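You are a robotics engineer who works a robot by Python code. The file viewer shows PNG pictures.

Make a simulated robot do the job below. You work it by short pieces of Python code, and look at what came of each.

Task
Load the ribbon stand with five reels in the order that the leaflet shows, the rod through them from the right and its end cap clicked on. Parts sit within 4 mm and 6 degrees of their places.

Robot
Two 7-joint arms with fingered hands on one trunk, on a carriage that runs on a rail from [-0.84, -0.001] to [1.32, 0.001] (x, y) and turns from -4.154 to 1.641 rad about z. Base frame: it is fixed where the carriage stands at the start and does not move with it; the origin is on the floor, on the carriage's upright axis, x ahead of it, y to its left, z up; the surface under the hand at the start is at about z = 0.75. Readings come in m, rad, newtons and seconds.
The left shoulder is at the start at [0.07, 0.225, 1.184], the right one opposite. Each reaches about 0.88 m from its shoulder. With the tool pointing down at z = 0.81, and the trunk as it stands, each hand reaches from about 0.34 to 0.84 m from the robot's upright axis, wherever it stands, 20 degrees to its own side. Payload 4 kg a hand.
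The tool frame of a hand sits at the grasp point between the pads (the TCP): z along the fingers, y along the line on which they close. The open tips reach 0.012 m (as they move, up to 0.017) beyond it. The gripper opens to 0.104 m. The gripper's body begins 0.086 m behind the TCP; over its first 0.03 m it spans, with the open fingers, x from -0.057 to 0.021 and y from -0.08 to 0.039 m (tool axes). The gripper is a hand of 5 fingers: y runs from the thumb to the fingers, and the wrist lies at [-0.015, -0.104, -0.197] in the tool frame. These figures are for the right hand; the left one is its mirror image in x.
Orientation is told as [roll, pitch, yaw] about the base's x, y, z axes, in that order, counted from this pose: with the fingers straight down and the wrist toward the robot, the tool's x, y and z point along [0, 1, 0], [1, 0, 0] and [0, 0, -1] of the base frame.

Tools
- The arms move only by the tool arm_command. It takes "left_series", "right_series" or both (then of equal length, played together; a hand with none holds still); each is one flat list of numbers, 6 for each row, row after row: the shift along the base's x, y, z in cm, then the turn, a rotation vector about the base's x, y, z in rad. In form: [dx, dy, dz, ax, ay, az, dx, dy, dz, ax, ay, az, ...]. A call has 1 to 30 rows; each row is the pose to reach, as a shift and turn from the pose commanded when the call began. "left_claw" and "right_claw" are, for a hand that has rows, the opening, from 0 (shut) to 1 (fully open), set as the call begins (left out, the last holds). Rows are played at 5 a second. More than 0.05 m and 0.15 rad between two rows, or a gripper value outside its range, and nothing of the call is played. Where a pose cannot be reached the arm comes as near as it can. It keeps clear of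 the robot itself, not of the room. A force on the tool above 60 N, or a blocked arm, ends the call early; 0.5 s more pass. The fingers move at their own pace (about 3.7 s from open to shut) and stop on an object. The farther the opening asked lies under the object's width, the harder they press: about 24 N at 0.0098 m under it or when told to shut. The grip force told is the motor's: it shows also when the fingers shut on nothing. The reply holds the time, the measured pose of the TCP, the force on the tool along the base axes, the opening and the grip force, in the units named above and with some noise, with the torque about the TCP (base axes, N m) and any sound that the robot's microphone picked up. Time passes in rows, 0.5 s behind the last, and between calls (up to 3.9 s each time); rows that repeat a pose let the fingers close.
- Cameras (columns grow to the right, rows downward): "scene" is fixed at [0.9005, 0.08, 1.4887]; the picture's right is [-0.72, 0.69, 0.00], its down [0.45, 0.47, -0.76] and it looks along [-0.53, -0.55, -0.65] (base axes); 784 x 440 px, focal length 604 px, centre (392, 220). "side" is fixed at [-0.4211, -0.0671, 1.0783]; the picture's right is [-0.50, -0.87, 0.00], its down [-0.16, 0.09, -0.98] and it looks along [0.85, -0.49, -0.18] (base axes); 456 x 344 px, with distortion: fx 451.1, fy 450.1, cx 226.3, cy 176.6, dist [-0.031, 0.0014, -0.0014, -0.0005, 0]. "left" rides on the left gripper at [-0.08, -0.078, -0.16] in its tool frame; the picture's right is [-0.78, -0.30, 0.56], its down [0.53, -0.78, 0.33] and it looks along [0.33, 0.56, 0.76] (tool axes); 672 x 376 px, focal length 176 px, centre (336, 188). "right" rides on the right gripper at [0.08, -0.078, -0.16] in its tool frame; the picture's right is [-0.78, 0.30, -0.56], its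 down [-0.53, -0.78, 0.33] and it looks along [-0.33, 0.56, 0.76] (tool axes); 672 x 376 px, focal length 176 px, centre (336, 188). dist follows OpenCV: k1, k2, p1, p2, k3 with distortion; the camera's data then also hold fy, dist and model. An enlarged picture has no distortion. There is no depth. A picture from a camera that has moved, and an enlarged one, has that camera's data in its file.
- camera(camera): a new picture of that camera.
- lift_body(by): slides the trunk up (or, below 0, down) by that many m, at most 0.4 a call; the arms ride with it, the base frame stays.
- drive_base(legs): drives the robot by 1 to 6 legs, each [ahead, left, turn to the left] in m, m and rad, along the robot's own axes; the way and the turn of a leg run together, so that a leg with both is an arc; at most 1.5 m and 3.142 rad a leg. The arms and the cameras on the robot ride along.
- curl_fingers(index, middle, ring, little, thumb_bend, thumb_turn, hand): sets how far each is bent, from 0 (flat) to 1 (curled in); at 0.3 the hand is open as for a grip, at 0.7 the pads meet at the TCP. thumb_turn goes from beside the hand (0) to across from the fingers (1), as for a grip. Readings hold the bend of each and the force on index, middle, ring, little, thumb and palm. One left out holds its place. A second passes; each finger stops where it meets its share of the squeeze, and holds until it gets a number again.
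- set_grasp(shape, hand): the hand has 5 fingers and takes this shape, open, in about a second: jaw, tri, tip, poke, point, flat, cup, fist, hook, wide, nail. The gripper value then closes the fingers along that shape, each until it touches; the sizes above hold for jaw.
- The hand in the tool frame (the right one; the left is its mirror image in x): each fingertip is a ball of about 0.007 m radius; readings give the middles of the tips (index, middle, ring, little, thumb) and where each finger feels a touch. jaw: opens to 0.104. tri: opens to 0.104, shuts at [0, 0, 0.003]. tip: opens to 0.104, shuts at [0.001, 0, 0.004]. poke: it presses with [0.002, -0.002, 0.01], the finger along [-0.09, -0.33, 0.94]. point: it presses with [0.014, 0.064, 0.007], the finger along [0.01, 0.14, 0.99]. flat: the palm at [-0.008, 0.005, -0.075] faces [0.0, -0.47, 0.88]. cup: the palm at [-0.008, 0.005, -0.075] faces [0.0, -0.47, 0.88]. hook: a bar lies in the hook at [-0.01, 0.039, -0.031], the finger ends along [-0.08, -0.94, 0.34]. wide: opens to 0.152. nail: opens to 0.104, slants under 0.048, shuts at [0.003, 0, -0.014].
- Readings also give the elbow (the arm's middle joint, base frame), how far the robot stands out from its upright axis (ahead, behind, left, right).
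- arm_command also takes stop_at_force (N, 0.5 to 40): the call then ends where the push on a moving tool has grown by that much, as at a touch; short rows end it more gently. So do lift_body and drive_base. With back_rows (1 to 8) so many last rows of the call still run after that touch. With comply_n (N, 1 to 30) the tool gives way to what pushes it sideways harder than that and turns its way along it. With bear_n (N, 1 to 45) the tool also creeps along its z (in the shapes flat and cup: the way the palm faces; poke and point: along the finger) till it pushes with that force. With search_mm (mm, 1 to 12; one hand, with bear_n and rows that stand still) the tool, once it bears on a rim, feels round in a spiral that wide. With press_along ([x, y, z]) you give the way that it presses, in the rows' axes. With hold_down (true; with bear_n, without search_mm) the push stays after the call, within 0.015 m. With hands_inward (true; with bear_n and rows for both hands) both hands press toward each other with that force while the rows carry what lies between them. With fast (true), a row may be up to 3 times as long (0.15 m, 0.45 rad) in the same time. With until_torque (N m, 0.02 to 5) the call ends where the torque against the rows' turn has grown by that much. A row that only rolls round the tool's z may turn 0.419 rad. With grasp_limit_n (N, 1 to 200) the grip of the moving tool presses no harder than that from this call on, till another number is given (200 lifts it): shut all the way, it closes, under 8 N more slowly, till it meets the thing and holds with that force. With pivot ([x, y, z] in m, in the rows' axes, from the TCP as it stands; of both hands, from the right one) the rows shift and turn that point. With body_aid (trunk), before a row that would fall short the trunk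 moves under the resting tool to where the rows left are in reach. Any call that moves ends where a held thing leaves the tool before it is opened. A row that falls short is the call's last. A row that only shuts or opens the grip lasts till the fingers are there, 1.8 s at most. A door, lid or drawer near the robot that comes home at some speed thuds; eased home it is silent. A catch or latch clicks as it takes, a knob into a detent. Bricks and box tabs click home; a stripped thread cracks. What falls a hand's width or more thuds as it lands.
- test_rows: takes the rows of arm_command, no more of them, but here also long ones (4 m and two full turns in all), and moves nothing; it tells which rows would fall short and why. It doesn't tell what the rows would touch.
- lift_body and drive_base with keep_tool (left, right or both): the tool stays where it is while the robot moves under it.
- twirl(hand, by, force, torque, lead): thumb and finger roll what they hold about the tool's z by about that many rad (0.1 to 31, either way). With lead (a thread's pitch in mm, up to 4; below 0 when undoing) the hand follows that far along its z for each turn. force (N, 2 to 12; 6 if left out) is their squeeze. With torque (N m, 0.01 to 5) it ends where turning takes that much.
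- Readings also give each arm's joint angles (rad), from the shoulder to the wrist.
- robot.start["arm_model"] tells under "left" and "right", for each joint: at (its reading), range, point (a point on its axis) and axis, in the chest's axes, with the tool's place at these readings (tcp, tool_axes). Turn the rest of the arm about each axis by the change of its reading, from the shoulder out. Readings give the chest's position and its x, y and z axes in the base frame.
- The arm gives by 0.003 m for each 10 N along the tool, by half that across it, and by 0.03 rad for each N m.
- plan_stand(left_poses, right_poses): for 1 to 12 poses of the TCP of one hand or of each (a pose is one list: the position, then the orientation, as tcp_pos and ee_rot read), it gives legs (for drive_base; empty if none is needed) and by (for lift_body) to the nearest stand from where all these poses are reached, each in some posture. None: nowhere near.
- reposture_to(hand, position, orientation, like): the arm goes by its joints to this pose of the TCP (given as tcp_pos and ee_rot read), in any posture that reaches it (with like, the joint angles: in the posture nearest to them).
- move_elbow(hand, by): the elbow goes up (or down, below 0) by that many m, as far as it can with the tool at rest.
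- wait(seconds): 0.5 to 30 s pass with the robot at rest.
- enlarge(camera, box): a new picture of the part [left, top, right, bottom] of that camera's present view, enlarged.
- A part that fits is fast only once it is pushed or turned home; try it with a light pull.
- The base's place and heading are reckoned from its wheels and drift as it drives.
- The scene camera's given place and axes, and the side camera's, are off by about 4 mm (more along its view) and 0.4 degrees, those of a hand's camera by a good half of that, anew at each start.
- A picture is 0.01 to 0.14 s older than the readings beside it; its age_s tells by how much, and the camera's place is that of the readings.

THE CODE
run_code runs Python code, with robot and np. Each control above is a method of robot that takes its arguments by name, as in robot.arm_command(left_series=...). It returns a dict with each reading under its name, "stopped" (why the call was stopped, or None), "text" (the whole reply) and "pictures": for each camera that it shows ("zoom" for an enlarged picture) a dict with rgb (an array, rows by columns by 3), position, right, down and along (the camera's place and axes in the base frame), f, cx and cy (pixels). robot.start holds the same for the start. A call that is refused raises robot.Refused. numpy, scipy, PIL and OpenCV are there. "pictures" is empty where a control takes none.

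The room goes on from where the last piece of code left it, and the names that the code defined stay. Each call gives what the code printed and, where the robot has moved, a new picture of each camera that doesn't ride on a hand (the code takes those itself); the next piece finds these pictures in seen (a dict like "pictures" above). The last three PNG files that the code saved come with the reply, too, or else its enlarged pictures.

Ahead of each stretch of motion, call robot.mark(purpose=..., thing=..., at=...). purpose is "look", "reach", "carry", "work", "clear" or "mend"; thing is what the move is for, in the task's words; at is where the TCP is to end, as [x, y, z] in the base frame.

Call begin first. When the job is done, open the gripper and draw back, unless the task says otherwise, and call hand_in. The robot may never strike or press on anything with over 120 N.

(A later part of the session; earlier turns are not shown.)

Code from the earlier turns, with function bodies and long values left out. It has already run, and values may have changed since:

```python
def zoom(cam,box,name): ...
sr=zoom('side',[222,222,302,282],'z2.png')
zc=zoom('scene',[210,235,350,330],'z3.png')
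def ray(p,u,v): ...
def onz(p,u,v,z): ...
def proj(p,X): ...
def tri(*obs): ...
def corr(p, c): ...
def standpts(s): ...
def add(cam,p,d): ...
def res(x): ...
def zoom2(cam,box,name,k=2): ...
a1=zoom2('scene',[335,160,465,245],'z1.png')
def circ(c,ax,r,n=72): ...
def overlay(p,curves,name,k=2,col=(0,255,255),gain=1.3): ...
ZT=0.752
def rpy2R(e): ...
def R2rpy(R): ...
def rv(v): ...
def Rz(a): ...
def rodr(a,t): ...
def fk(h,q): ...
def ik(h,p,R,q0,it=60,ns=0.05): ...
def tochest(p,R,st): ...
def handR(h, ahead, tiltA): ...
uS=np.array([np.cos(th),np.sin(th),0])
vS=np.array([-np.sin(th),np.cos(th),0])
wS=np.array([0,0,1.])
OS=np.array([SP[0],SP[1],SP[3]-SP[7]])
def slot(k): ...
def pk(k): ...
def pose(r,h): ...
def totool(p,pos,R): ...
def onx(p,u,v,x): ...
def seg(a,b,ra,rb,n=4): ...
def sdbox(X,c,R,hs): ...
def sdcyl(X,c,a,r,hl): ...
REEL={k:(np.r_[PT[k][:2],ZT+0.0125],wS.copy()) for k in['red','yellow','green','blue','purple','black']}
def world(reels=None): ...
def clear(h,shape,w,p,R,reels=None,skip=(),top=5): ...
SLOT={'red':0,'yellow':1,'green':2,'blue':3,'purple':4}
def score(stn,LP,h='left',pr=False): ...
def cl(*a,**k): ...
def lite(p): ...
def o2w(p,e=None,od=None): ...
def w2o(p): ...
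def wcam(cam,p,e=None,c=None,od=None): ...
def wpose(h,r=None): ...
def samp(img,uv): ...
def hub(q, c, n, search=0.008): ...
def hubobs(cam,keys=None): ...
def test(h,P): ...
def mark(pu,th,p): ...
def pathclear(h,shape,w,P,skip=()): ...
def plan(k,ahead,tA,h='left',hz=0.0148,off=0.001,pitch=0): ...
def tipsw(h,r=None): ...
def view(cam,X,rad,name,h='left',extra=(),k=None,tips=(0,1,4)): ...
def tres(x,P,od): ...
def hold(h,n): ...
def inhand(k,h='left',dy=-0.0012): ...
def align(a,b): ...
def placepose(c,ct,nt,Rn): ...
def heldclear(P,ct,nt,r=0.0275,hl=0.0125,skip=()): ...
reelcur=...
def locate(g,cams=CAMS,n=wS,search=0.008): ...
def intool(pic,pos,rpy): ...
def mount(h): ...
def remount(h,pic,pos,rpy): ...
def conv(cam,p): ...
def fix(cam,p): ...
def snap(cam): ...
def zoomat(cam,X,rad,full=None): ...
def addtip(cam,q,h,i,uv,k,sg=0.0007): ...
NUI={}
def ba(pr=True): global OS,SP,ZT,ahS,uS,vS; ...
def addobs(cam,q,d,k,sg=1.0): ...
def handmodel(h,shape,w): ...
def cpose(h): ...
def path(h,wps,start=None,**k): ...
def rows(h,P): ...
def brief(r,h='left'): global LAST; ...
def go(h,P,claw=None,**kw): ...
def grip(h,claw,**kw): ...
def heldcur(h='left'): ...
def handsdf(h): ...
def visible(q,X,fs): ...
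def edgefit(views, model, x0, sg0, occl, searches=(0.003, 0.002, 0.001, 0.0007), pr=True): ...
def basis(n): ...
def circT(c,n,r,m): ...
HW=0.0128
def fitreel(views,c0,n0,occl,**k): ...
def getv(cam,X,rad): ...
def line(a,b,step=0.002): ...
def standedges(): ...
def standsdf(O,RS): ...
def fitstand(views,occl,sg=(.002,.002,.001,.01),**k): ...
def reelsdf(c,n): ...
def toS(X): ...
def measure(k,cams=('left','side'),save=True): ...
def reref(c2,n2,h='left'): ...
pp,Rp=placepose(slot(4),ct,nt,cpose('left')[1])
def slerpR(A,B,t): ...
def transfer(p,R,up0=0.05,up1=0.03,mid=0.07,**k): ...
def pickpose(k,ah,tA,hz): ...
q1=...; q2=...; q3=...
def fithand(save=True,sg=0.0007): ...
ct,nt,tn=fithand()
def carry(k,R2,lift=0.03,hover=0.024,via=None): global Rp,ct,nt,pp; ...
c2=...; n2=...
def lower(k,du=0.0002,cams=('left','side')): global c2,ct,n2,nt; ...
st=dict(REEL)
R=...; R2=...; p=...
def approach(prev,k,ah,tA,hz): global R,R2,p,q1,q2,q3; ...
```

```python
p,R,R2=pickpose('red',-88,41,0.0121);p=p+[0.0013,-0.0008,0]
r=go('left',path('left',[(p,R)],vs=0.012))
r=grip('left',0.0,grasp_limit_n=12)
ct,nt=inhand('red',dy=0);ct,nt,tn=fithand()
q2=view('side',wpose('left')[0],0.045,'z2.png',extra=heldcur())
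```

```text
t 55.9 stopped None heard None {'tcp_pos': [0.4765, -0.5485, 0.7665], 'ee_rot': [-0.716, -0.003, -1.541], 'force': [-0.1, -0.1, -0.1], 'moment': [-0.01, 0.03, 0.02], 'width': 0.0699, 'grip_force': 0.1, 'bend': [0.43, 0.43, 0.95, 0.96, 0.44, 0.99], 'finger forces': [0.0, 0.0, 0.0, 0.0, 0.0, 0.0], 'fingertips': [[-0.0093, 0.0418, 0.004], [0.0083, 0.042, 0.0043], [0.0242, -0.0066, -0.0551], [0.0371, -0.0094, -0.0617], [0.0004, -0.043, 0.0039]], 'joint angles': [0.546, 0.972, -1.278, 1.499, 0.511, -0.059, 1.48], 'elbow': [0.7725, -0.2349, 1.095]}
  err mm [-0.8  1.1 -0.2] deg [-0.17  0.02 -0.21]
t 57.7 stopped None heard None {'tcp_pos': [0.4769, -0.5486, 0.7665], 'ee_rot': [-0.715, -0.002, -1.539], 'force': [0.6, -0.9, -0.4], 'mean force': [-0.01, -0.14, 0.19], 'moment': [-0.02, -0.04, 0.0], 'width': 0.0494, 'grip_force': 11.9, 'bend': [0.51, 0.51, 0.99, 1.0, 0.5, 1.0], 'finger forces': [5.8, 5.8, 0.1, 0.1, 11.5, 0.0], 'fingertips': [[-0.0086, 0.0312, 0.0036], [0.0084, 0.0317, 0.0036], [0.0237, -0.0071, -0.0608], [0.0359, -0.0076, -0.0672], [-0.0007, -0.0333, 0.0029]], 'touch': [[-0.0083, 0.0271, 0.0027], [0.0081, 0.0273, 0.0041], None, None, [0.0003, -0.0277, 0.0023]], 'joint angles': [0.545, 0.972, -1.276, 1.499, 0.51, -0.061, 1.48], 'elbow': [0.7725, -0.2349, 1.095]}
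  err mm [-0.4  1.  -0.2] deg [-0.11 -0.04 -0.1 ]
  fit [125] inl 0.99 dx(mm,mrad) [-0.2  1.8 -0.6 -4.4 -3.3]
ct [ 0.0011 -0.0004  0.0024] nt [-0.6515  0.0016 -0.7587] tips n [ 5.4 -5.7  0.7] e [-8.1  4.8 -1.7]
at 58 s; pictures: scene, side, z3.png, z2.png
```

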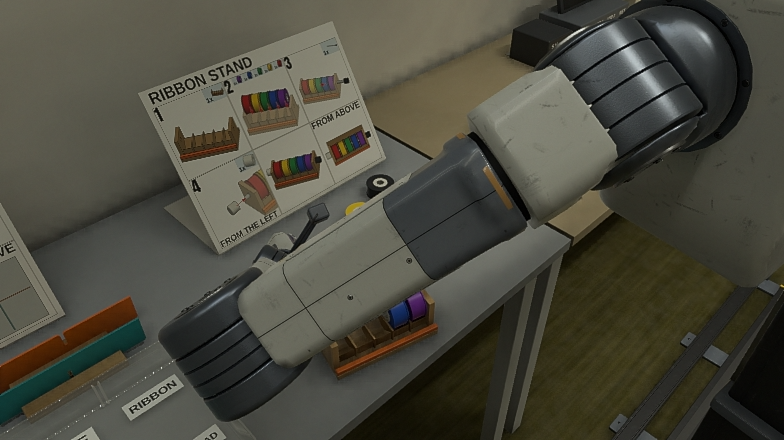

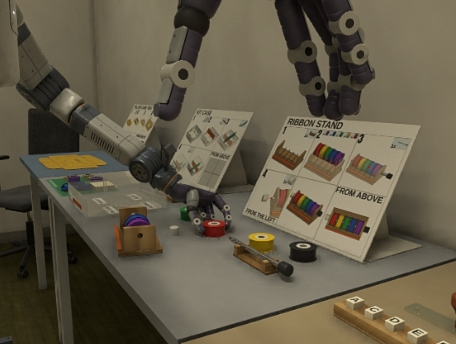

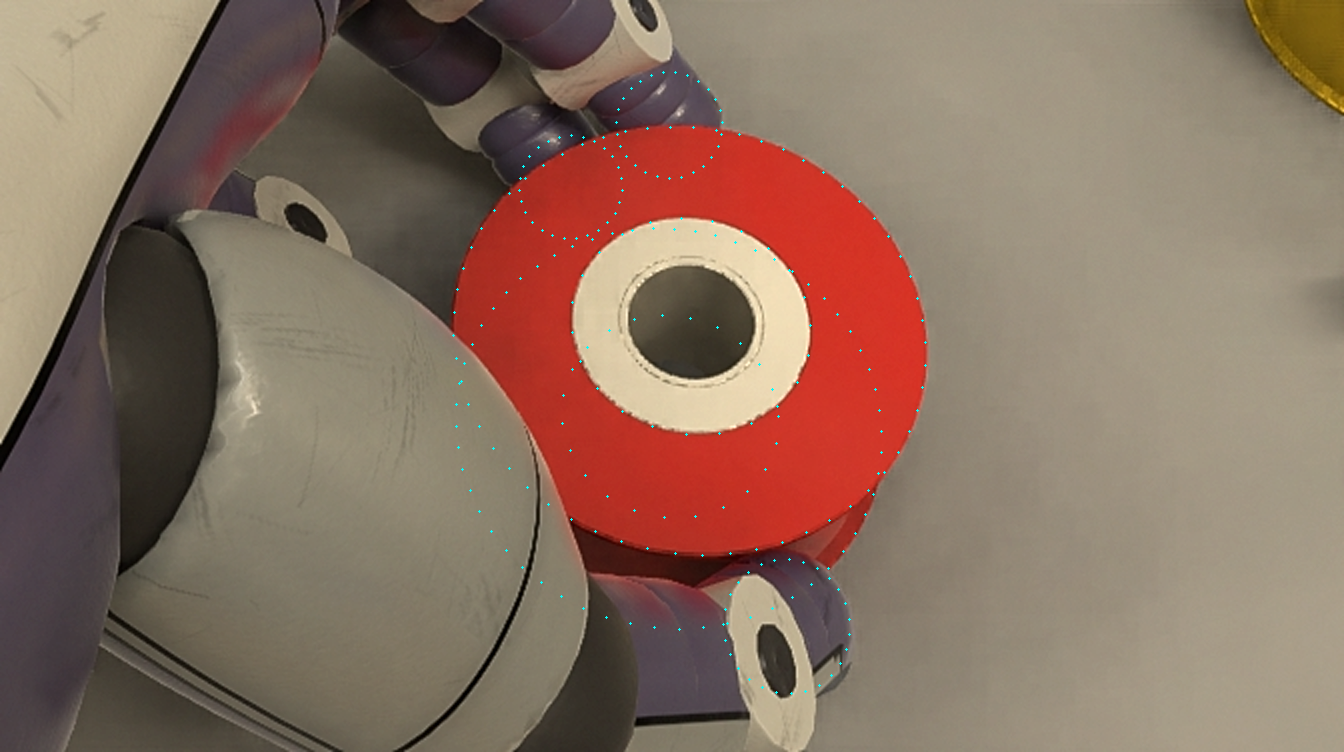

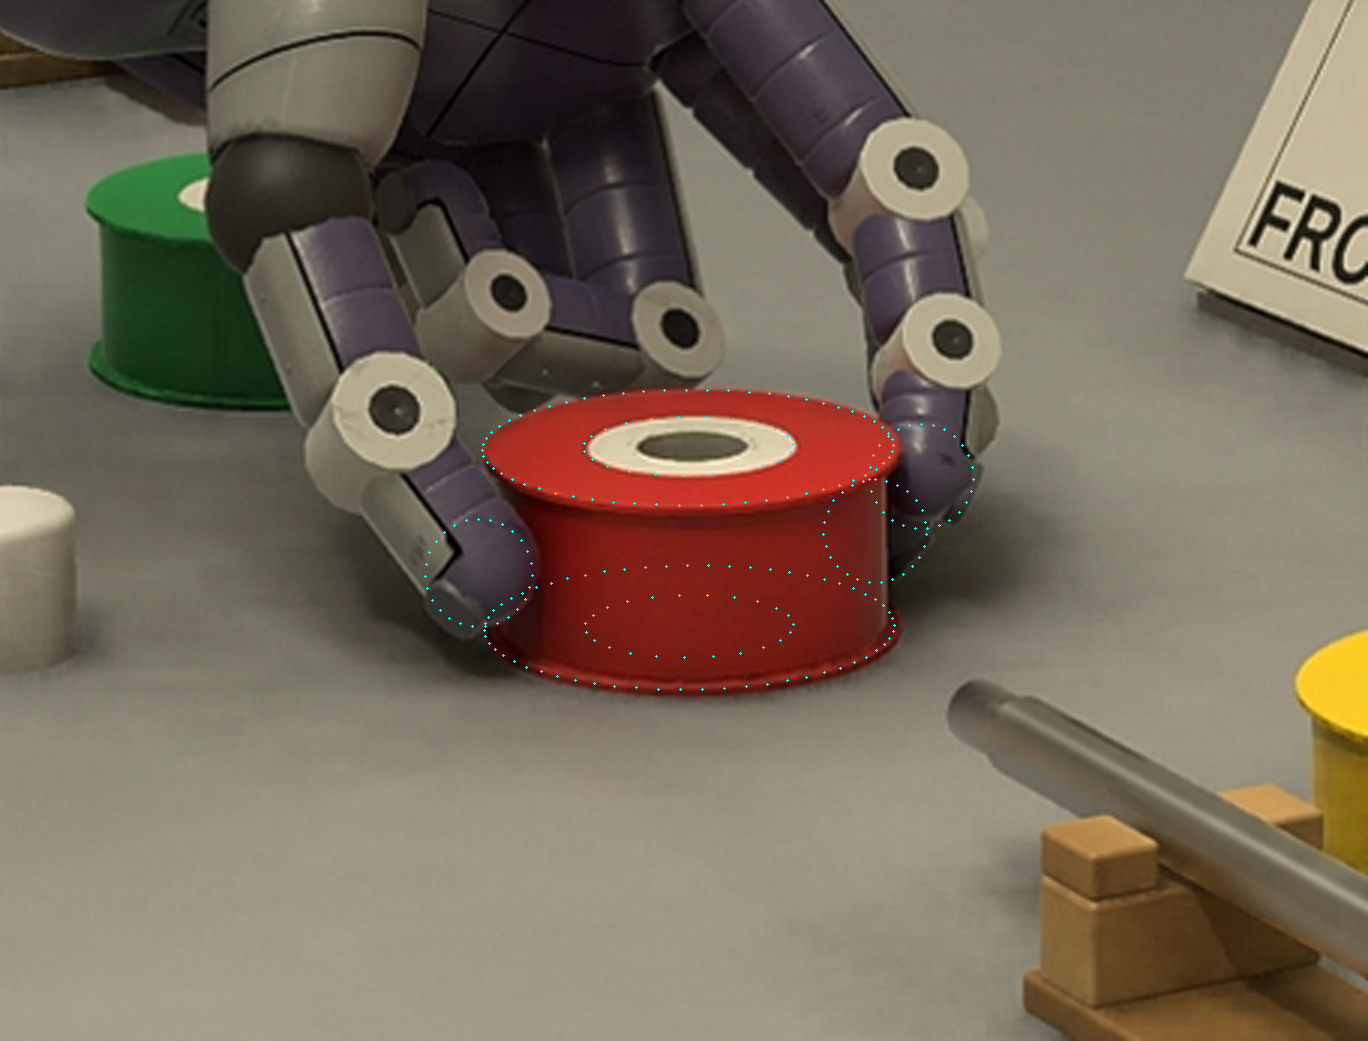

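```python
ok=carry('red',R2,lift=0.025)
def tohover(k,du,ok,cams=('left','side','scene')):
    global c2,n2
    p0,Ra=cpose('left')
    P=path('left',[(np.r_[(p0+(pp-p0)*0.25)[:2],ZT+0.068],slerpR(Ra,Rp,0.4)),(np.r_[(p0+(pp-p0)*0.72)[:2],pp[2]+0.048]-0.002*uS,slerpR(Ra,Rp,0.94)),(pp+[0,0,0.04]+(du-0.003)*uS,Rp),(pp+[0,0,0.022]+du*uS,Rp)],va=0.1,vs=0.028)
    c_=pathclear('left','tri',0.05,P);h_=heldclear(P,ct,nt);print(len(P),c_,h_);t=test('left',P+[(pp,Rp)])
    if ok and 'every row is in reach' in t['text'] and c_[0][0]>3 and h_[0][0]>3:
        r=go('left',P);c2,n2=measure(k,cams)
tohover('red',-0.003,ok)
```

```text
t 58.6 stopped None heard None {'tcp_pos': [0.476, -0.5479, 0.793], 'ee_rot': [-0.715, -0.002, -1.54], 'force': [0.2, 0.1, 0.0], 'moment': [0.0, 0.01, -0.02], 'width': 0.0494, 'grip_force': 11.9, 'bend': [0.51, 0.51, 1.0, 1.0, 0.5, 1.0], 'finger forces': [5.8, 5.8, 0.0, 0.0, 11.4, 0.0], 'fingertips': [[-0.0086, 0.0312, 0.0036], [0.0084, 0.0317, 0.0036], [0.0252, -0.0053, -0.0648], [0.0373, -0.0045, -0.07], [-0.0007, -0.0333, 0.0029]], 'touch': [[-0.0081, 0.0267, 0.0026], [0.0079, 0.0273, 0.0045], None, None, [-0.0002, -0.0281, 0.0027]], 'joint angles': [0.572, 1.019, -1.278, 1.581, 0.531, -0.108, 1.487], 'elbow': [0.785, -0.2303, 1.108]}
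  err mm [-1.3  1.7  1.3] deg [-0.11 -0.04 -0.15]
  fit [126] inl 0.98 dx(mm,mrad) [ -0.1   0.   -0.1 -10.7  -5.9]
ct [ 0.0011 -0.0005  0.0023] nt [-0.6422  0.0024 -0.7666] tips n [ 5.3 -5.6  0.6] e [-8.3  4.8 -1.8]
grip ok True place [(1.3, 'wallL', 'midtip'), (2.8, 'div', 'idxtip'), (10.8, 'blue', 'palm'), (11.6, 'base', 'idxtip'), (26.1, 'purple', 'palm')]
20 [(7.5, 'wallL', 'midtip', 19), (18.2, 'div', 'idxtip', 19), (26.6, 'table', 'midtip', 0), (29.2, 'blue', 'idx', 19), (33.6, 'base', 'idxtip', 19)] [(4.5, 'wallL', 19), (5.0, 'div', 19), (21.5, 'base', 19), (26.4, 'table', 0)]
21 rows: every row is in reach
left fingertips at the last pose, as now bent (base frame): [[0.551, -0.412, 0.786], [0.561, -0.416, 0.799], [0.529, -0.369, 0.856], [0.533, -0.371, 0.868], [0.571, -0.351, 0.793]]
t 63.2 stopped None heard None {'tcp_pos': [0.5578, -0.381, 0.8154], 'ee_rot': [0.868, 0.003, -1.811], 'force': [0.5, 0.0, 0.3], 'moment': [0.02, -0.02, -0.01], 'width': 0.0488, 'grip_force': 12.5, 'bend': [0.51, 0.51, 1.0, 1.0, 0.52, 1.0], 'finger forces': [5.8, 5.3, 0.0, 0.0, 11.4, 0.0], 'fingertips': [[-0.0086, 0.0312, 0.0036], [0.0096, 0.0324, 0.0041], [0.0247, -0.0042, -0.0664], [0.0373, -0.0045, -0.07], [-0.0014, -0.0337, 0.0028]], 'touch': [[-0.0084, 0.0268, 0.003], [0.0087, 0.0265, 0.0044], None, None, [-0.0007, -0.0278, 0.0029]], 'joint angles': [0.536, 0.859, -1.646, 2.126, -0.36, -1.859, 1.025], 'elbow': [0.7444, -0.2358, 1.0633]}
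  err mm [ 0.6  1.6 -1.9] deg [0.24 0.26 0.05]
left stand  fit [70] inl 0.85 dx(mm,mrad) [ 1.4  0.2 -0.   1. ]
side stand  fit [178] inl 0.91 dx(mm,mrad) [-0.1 -0.2 -0.2 -2. ]
scene stand  fit [43] inl 0.81 dx(mm,mrad) [ -7.   -8.2 -17.7 -37.4]
  fit [126, 92, 24] inl 0.81 dx(mm,mrad) [ -0.1  -1.1  -0.6   3.8 -11.5]
reel rel slot mm [-2.6  0.6 19.5] axis [-1.     0.009  0.013] pred [-2.8  1.7 20.1]
at 63 s; pictures: scene, side, z1.png, z2.png, z3.png
```

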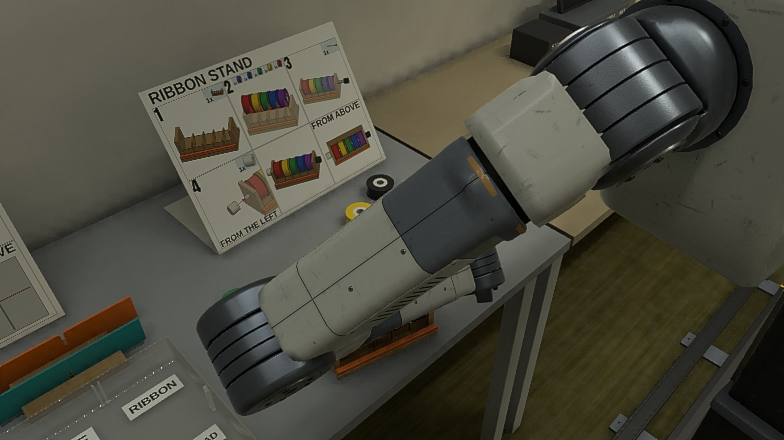

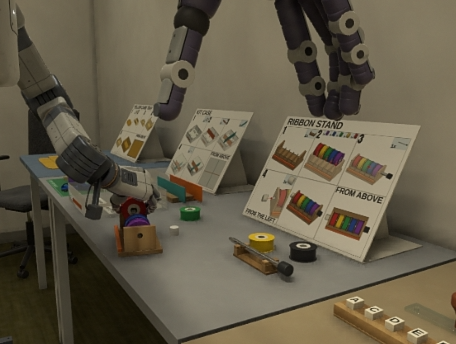

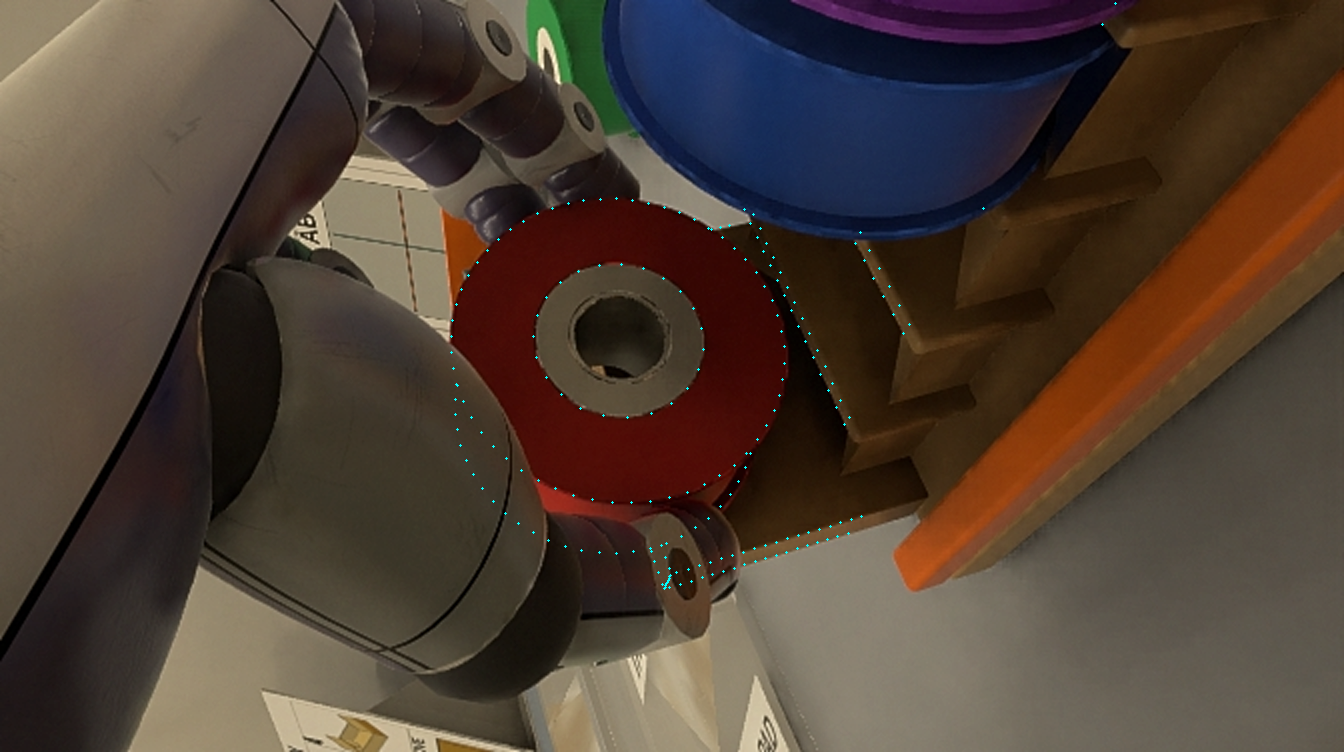

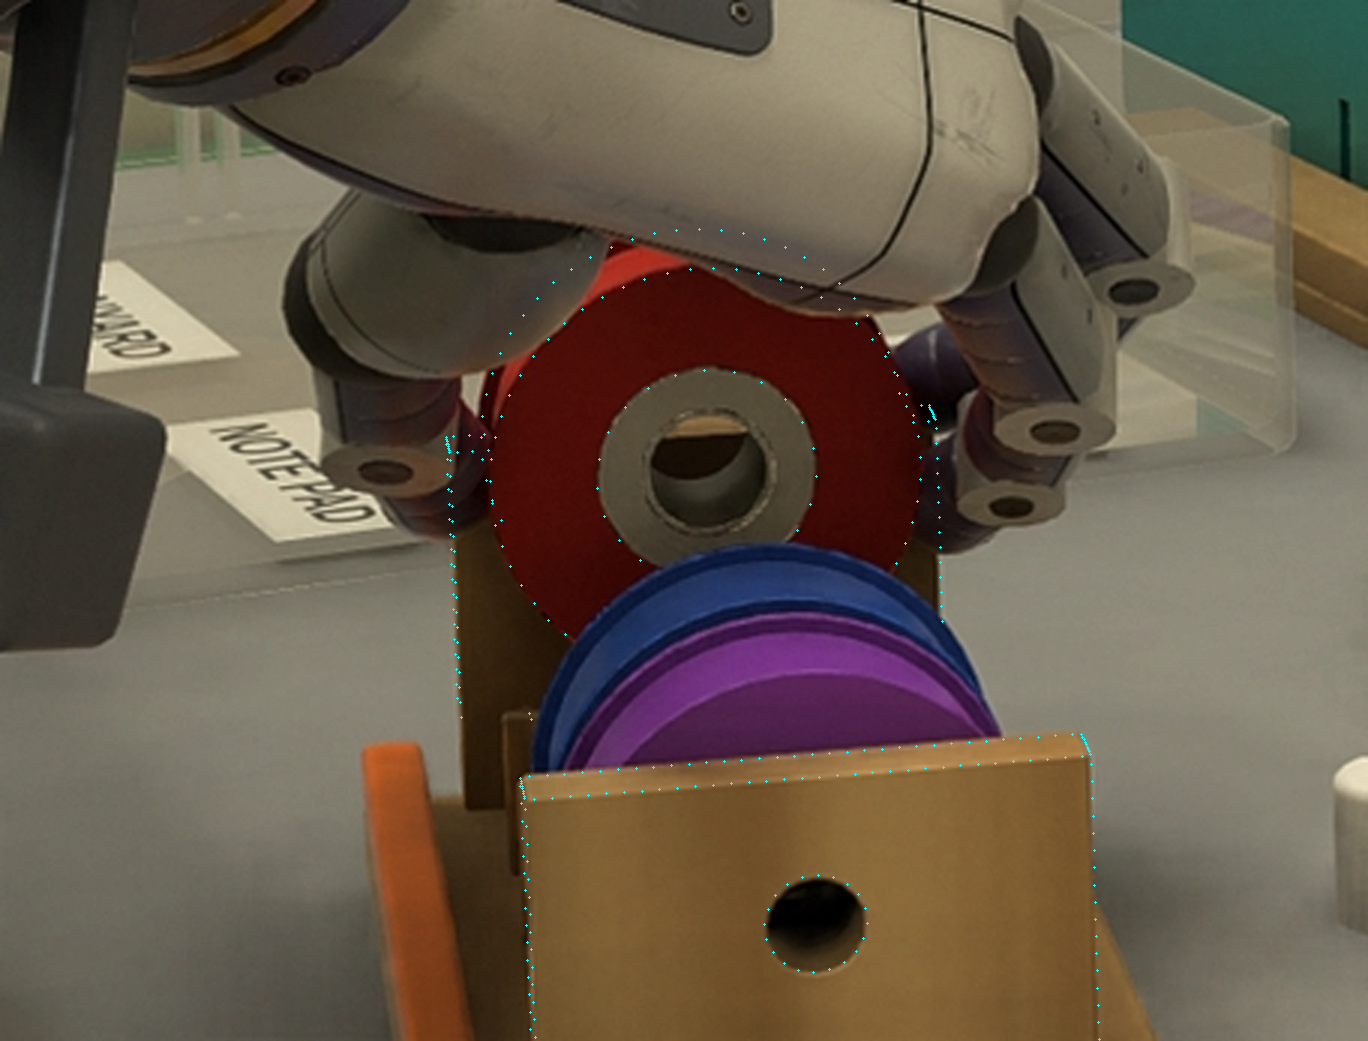

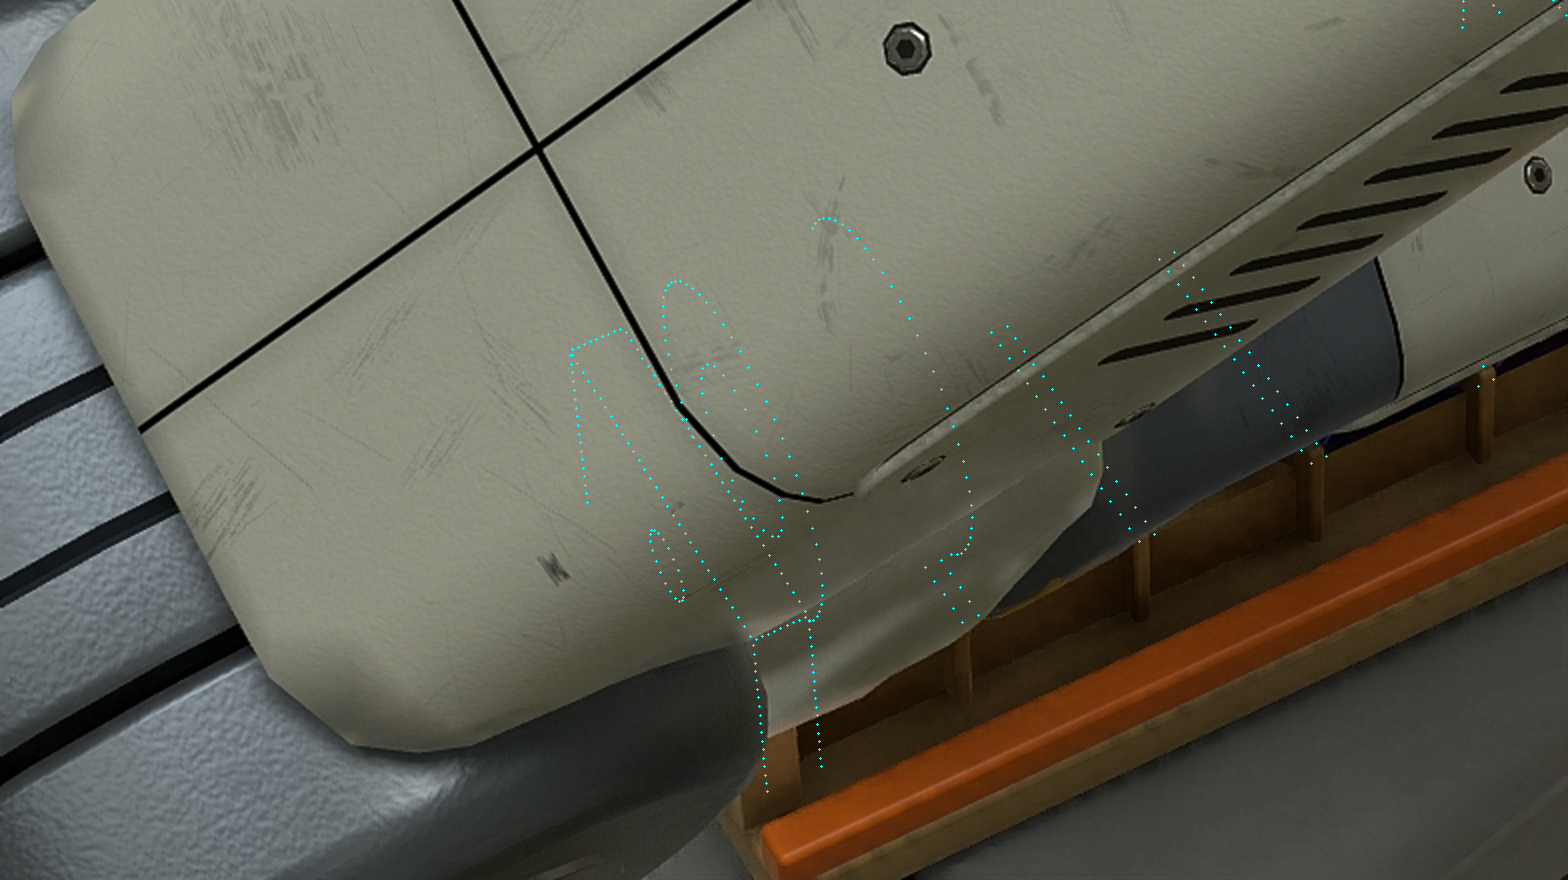

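```python
def fitdims(views,c0,n0,occl):
    a,b=basis(n0)
    def model(x):
        c=c0+x[:3];n=n0+x[3]*a+x[4]*b;n/=np.linalg.norm(n);hw=HW+x[5];L=[circT(c+s*n,n,r,m) for s in(-hw,hw) for r,m in((.0275+x[6],70),(.014+x[7],50),(.0073+x[8],20))]
        return np.vstack([l[0] for l in L]),np.vstack([l[1] for l in L]),lambda X:sdcyl(X,c,n,0.0268,hw)
    return edgefit(views,model,np.zeros(9),np.r_[[.001]*3,.01,.01,[.002]*4],occl)
fitdims([wcam('scene',a1),wcam('side',sr)],*REEL['yellow'],[world()['rod'],world()['cradle']])
fitdims([wcam('scene',zc),getv('side',REEL['green'][0],0.04)],*REEL['green'],[])
V=[];RS=np.c_[uS,vS,wS];hs_=handsdf('left');oth=[reelsdf(*v) for v in REEL.values()]
for cam in('left','side'):
    q=getv(cam,c2,0.05);x_,E=fitstand([q],[hs_,reelsdf(c2,n2)]+oth,sg=(.0007,.002,.001,.001));q['position']=q['position']-RS@x_[:3];V.append(q)
x_=fitdims(V,c2,n2,[hs_,standsdf(OS,RS)]+oth);print((toS(c2+x_[:3])-toS(slot(0)))*1000)
```

```text
fit [181, 160] inl 1.0 dx(mm,mrad) [ 0.1 -0.  -0.3  4.8 -2.5  0.   0.3 -0.  -0. ]
  fit [181, 181] inl 0.98 dx(mm,mrad) [ 0.  -0.1 -0.4  4.4 -0.4  0.   0.4 -0.1  0. ]
  fit [64] inl 0.81 dx(mm,mrad) [ 3.1 -0.1  0.2 -0. ]
  fit [163] inl 0.9 dx(mm,mrad) [ 0.  -0.3 -0.2 -1.4]
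  fit [130, 103] inl 0.78 dx(mm,mrad) [-8.9  2.  -0.5 -8.8  4.8 -9.   0.6  0.2  0.1]
[-11.7517   0.4462  18.9779]
at 63 s; pictures: 287_zoom.png, 289_zoom.png, 291_zoom.png
```

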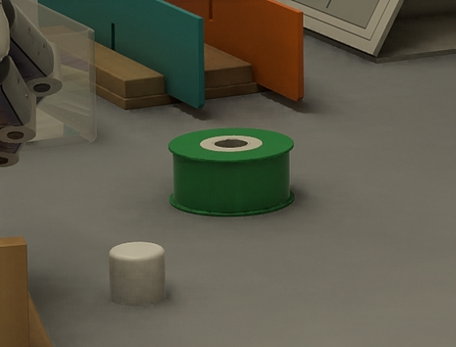

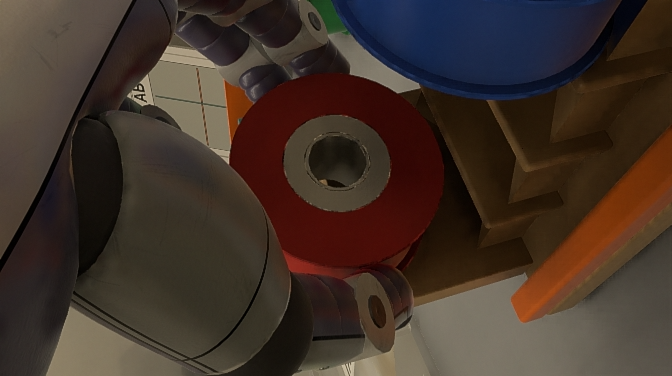

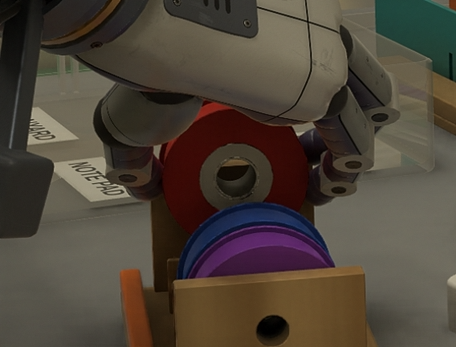

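```python
RF=0.02785
def fitreel(views,c0,n0,occl,sg=0.003,**k):
    a,b=basis(n0)
    def un(x): n=n0+x[3]*a+x[4]*b;return c0+x[:3],n/np.linalg.norm(n)
    def model(x):
        c,n=un(x);L=[circT(c+s*n,n,r,m) for s in(-HW,HW) for r,m in((RF,70),(.01397,50),(.0073,20))]
        return np.vstack([l[0] for l in L]),np.vstack([l[1] for l in L]),lambda X:sdcyl(X,c,n,0.0272,HW)
    return un(edgefit(views,model,np.zeros(5),np.r_[[sg]*3,.1,.1],occl,**k))
def measure(k,cams=('left','side'),save=True):
    p,R=wpose('left');c=p+R@ct;n=R@nt;hs_=handsdf('left');oth=[reelsdf(*v) for v in REEL.values()];RS=np.c_[uS,vS,wS];V={}
    for cam in cams:
        q=getv(cam,(c+slot(SLOT[k]))/2,0.06);qs=[q]
        if cam=='left':
            w=getv(cam,OS-0.08*uS+0.01*vS,0.04)
            if w is not None: qs.append(w)
        print(cam,'stand',end='');x,E=fitstand(qs,[hs_,reelsdf(c,n)]+oth,sg=(.0015 if cam=='left' else .0003,.002,.0015,.002))
        for w in qs: w['position']=w['position']-RS@x[:3]
        V[cam]=qs
    c2,n2=fitreel([v[0] for v in V.values()],c,n,[hs_,standsdf(OS,RS)]+oth)
    print('reel rel slot mm',((toS(c2)-toS(slot(SLOT[k])))*1000).round(1),'axis',(RS.T@n2).round(3),'pred',((toS(c)-toS(slot(SLOT[k])))*1000).round(1))
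    E=standedges()[0]@RS.T+OS
    if save:
        for i,q in enumerate(sum(V.values(),[])):
            X=np.vstack(reelcur(c2,n2)+[E]);overlay(q,[X[visible(q,X,[standsdf(OS,RS),lambda X:sdcyl(X,c2,n2,0.0268,0.0125)]+oth)]],'z%d.png'%(i+1),2)
    return c2,n2
c2,n2=measure('red')
```

```text
left stand  fit [61, 158] inl 0.79 dx(mm,mrad) [ 1.2  0.4 -0.2  0.3]
side stand  fit [178] inl 0.91 dx(mm,mrad) [-0.  -0.2 -0.2 -2. ]
  fit [126, 93] inl 0.94 dx(mm,mrad) [ 0.  -1.  -0.4 -6.2 -2.7]
reel rel slot mm [-2.5  0.7 19.7] axis [-1.    -0.004  0.011] pred [-2.8  1.7 20.1]
at 63 s; pictures: z1.png, z2.png, z3.png
```

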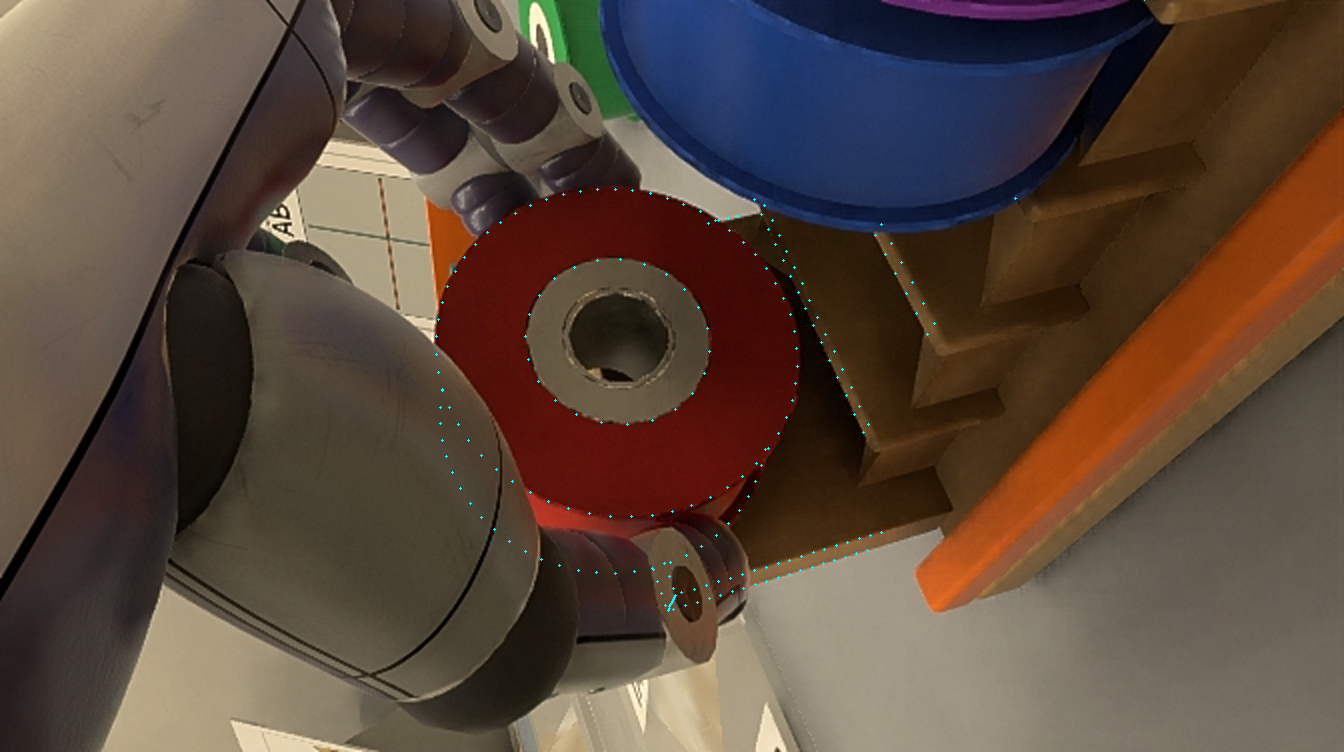

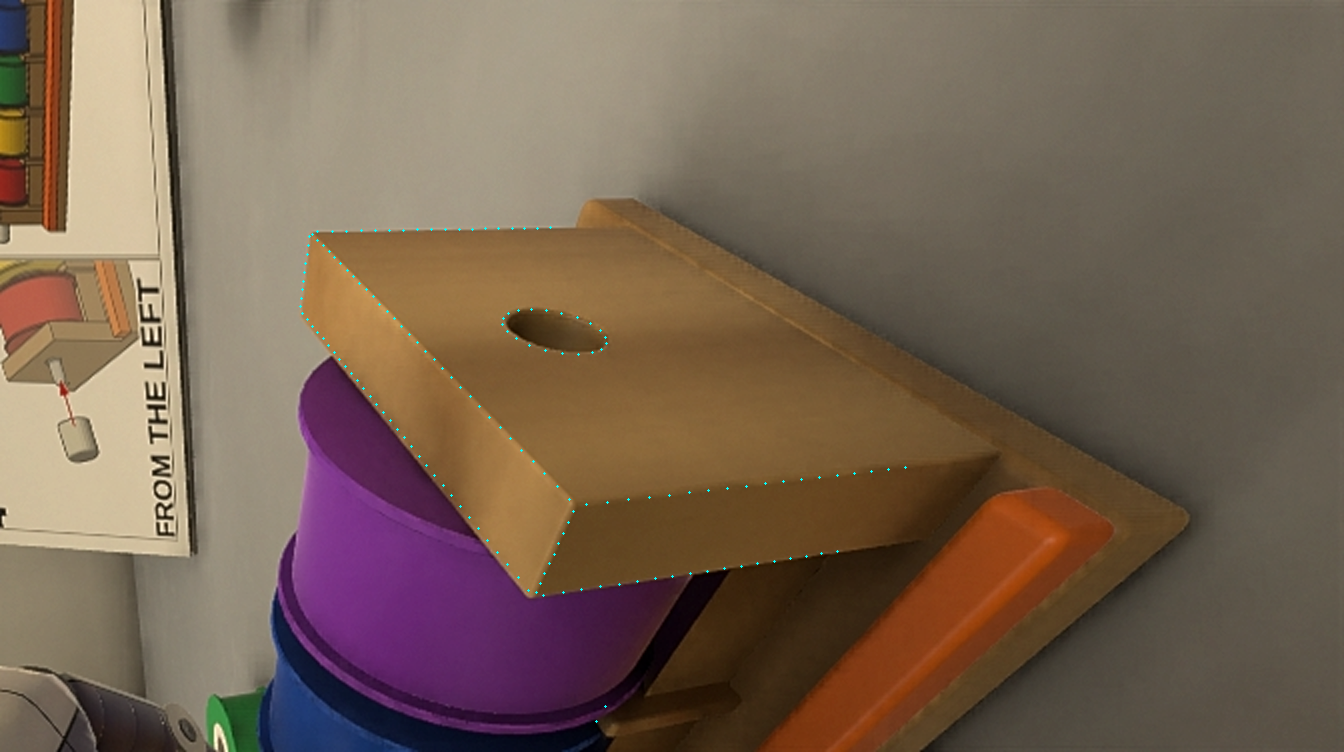

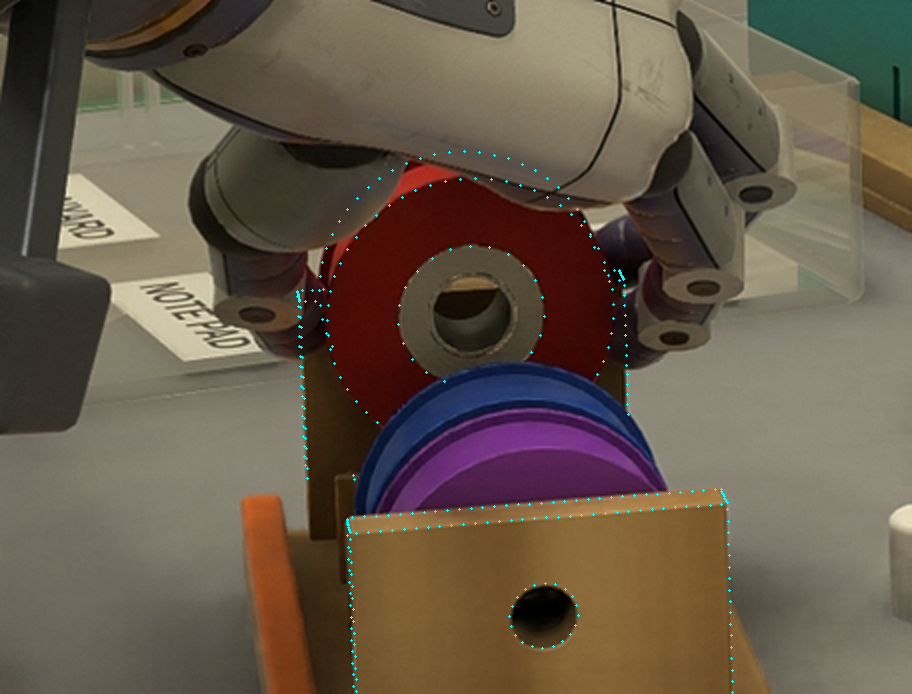

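```python
def lower(k,du=0.0,cams=('left','side')):
    global ct,nt,c2,n2
    ct,nt=reref(c2,n2);pc,Rc=cpose('left');tgt=pc+(slot(SLOT[k])-c2)+du*uS;Rn=slerpR(Rc,align(n2,uS*np.sign(n2@uS))@Rc,0.7)
    w=(np.r_[tgt[:2],pc[2]-0.0003],Rn)
    r=go('left',[w]+path('left',[(tgt,Rn)],vs=0.004,start=w),stop_at_force=3)
    c2,n2=measure(k,cams);return r
r=lower('red')
```

```text
t 65.3 stopped None heard None {'tcp_pos': [0.5602, -0.3832, 0.7976], 'ee_rot': [0.878, -0.001, -1.812], 'force': [-1.2, 0.1, -0.6], 'moment': [0.0, -0.01, 0.03], 'width': 0.0487, 'grip_force': 11.7, 'bend': [0.51, 0.51, 1.0, 1.0, 0.52, 1.0], 'finger forces': [5.8, 6.6, 0.1, 0.0, 12.0, 0.1], 'fingertips': [[-0.0086, 0.0312, 0.0036], [0.0071, 0.0319, 0.0039], [0.0247, -0.0042, -0.0664], [0.0373, -0.0045, -0.07], [-0.0002, -0.0328, 0.0041]], 'touch': [[-0.0081, 0.0274, 0.0032], [0.0084, 0.0275, 0.0038], None, None, [-0.0005, -0.0287, 0.0034]], 'joint angles': [0.515, 0.845, -1.651, 2.063, -0.38, -1.824, 1.051], 'elbow': [0.7435, -0.2328, 1.0565]}
  err mm [0.7 0.7 0. ] deg [-0.01  0.2   0.17]
left stand  fit [46, 158] inl 0.76 dx(mm,mrad) [ 0.6 -0.1  0.4  1.3]
side stand  fit [163] inl 0.9 dx(mm,mrad) [-0.1 -0.3 -0.1 -0.4]
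  fit [89, 44] inl 0.94 dx(mm,mrad) [  0.8  -0.2  -0.5   9.4 -18.3]
reel rel slot mm [ 1.2 -0.8  1.4] axis [-1.     0.015  0.011] pred [ 0.3 -0.8  1.9]
at 65 s; pictures: scene, side, z1.png, z2.png, z3.png
```

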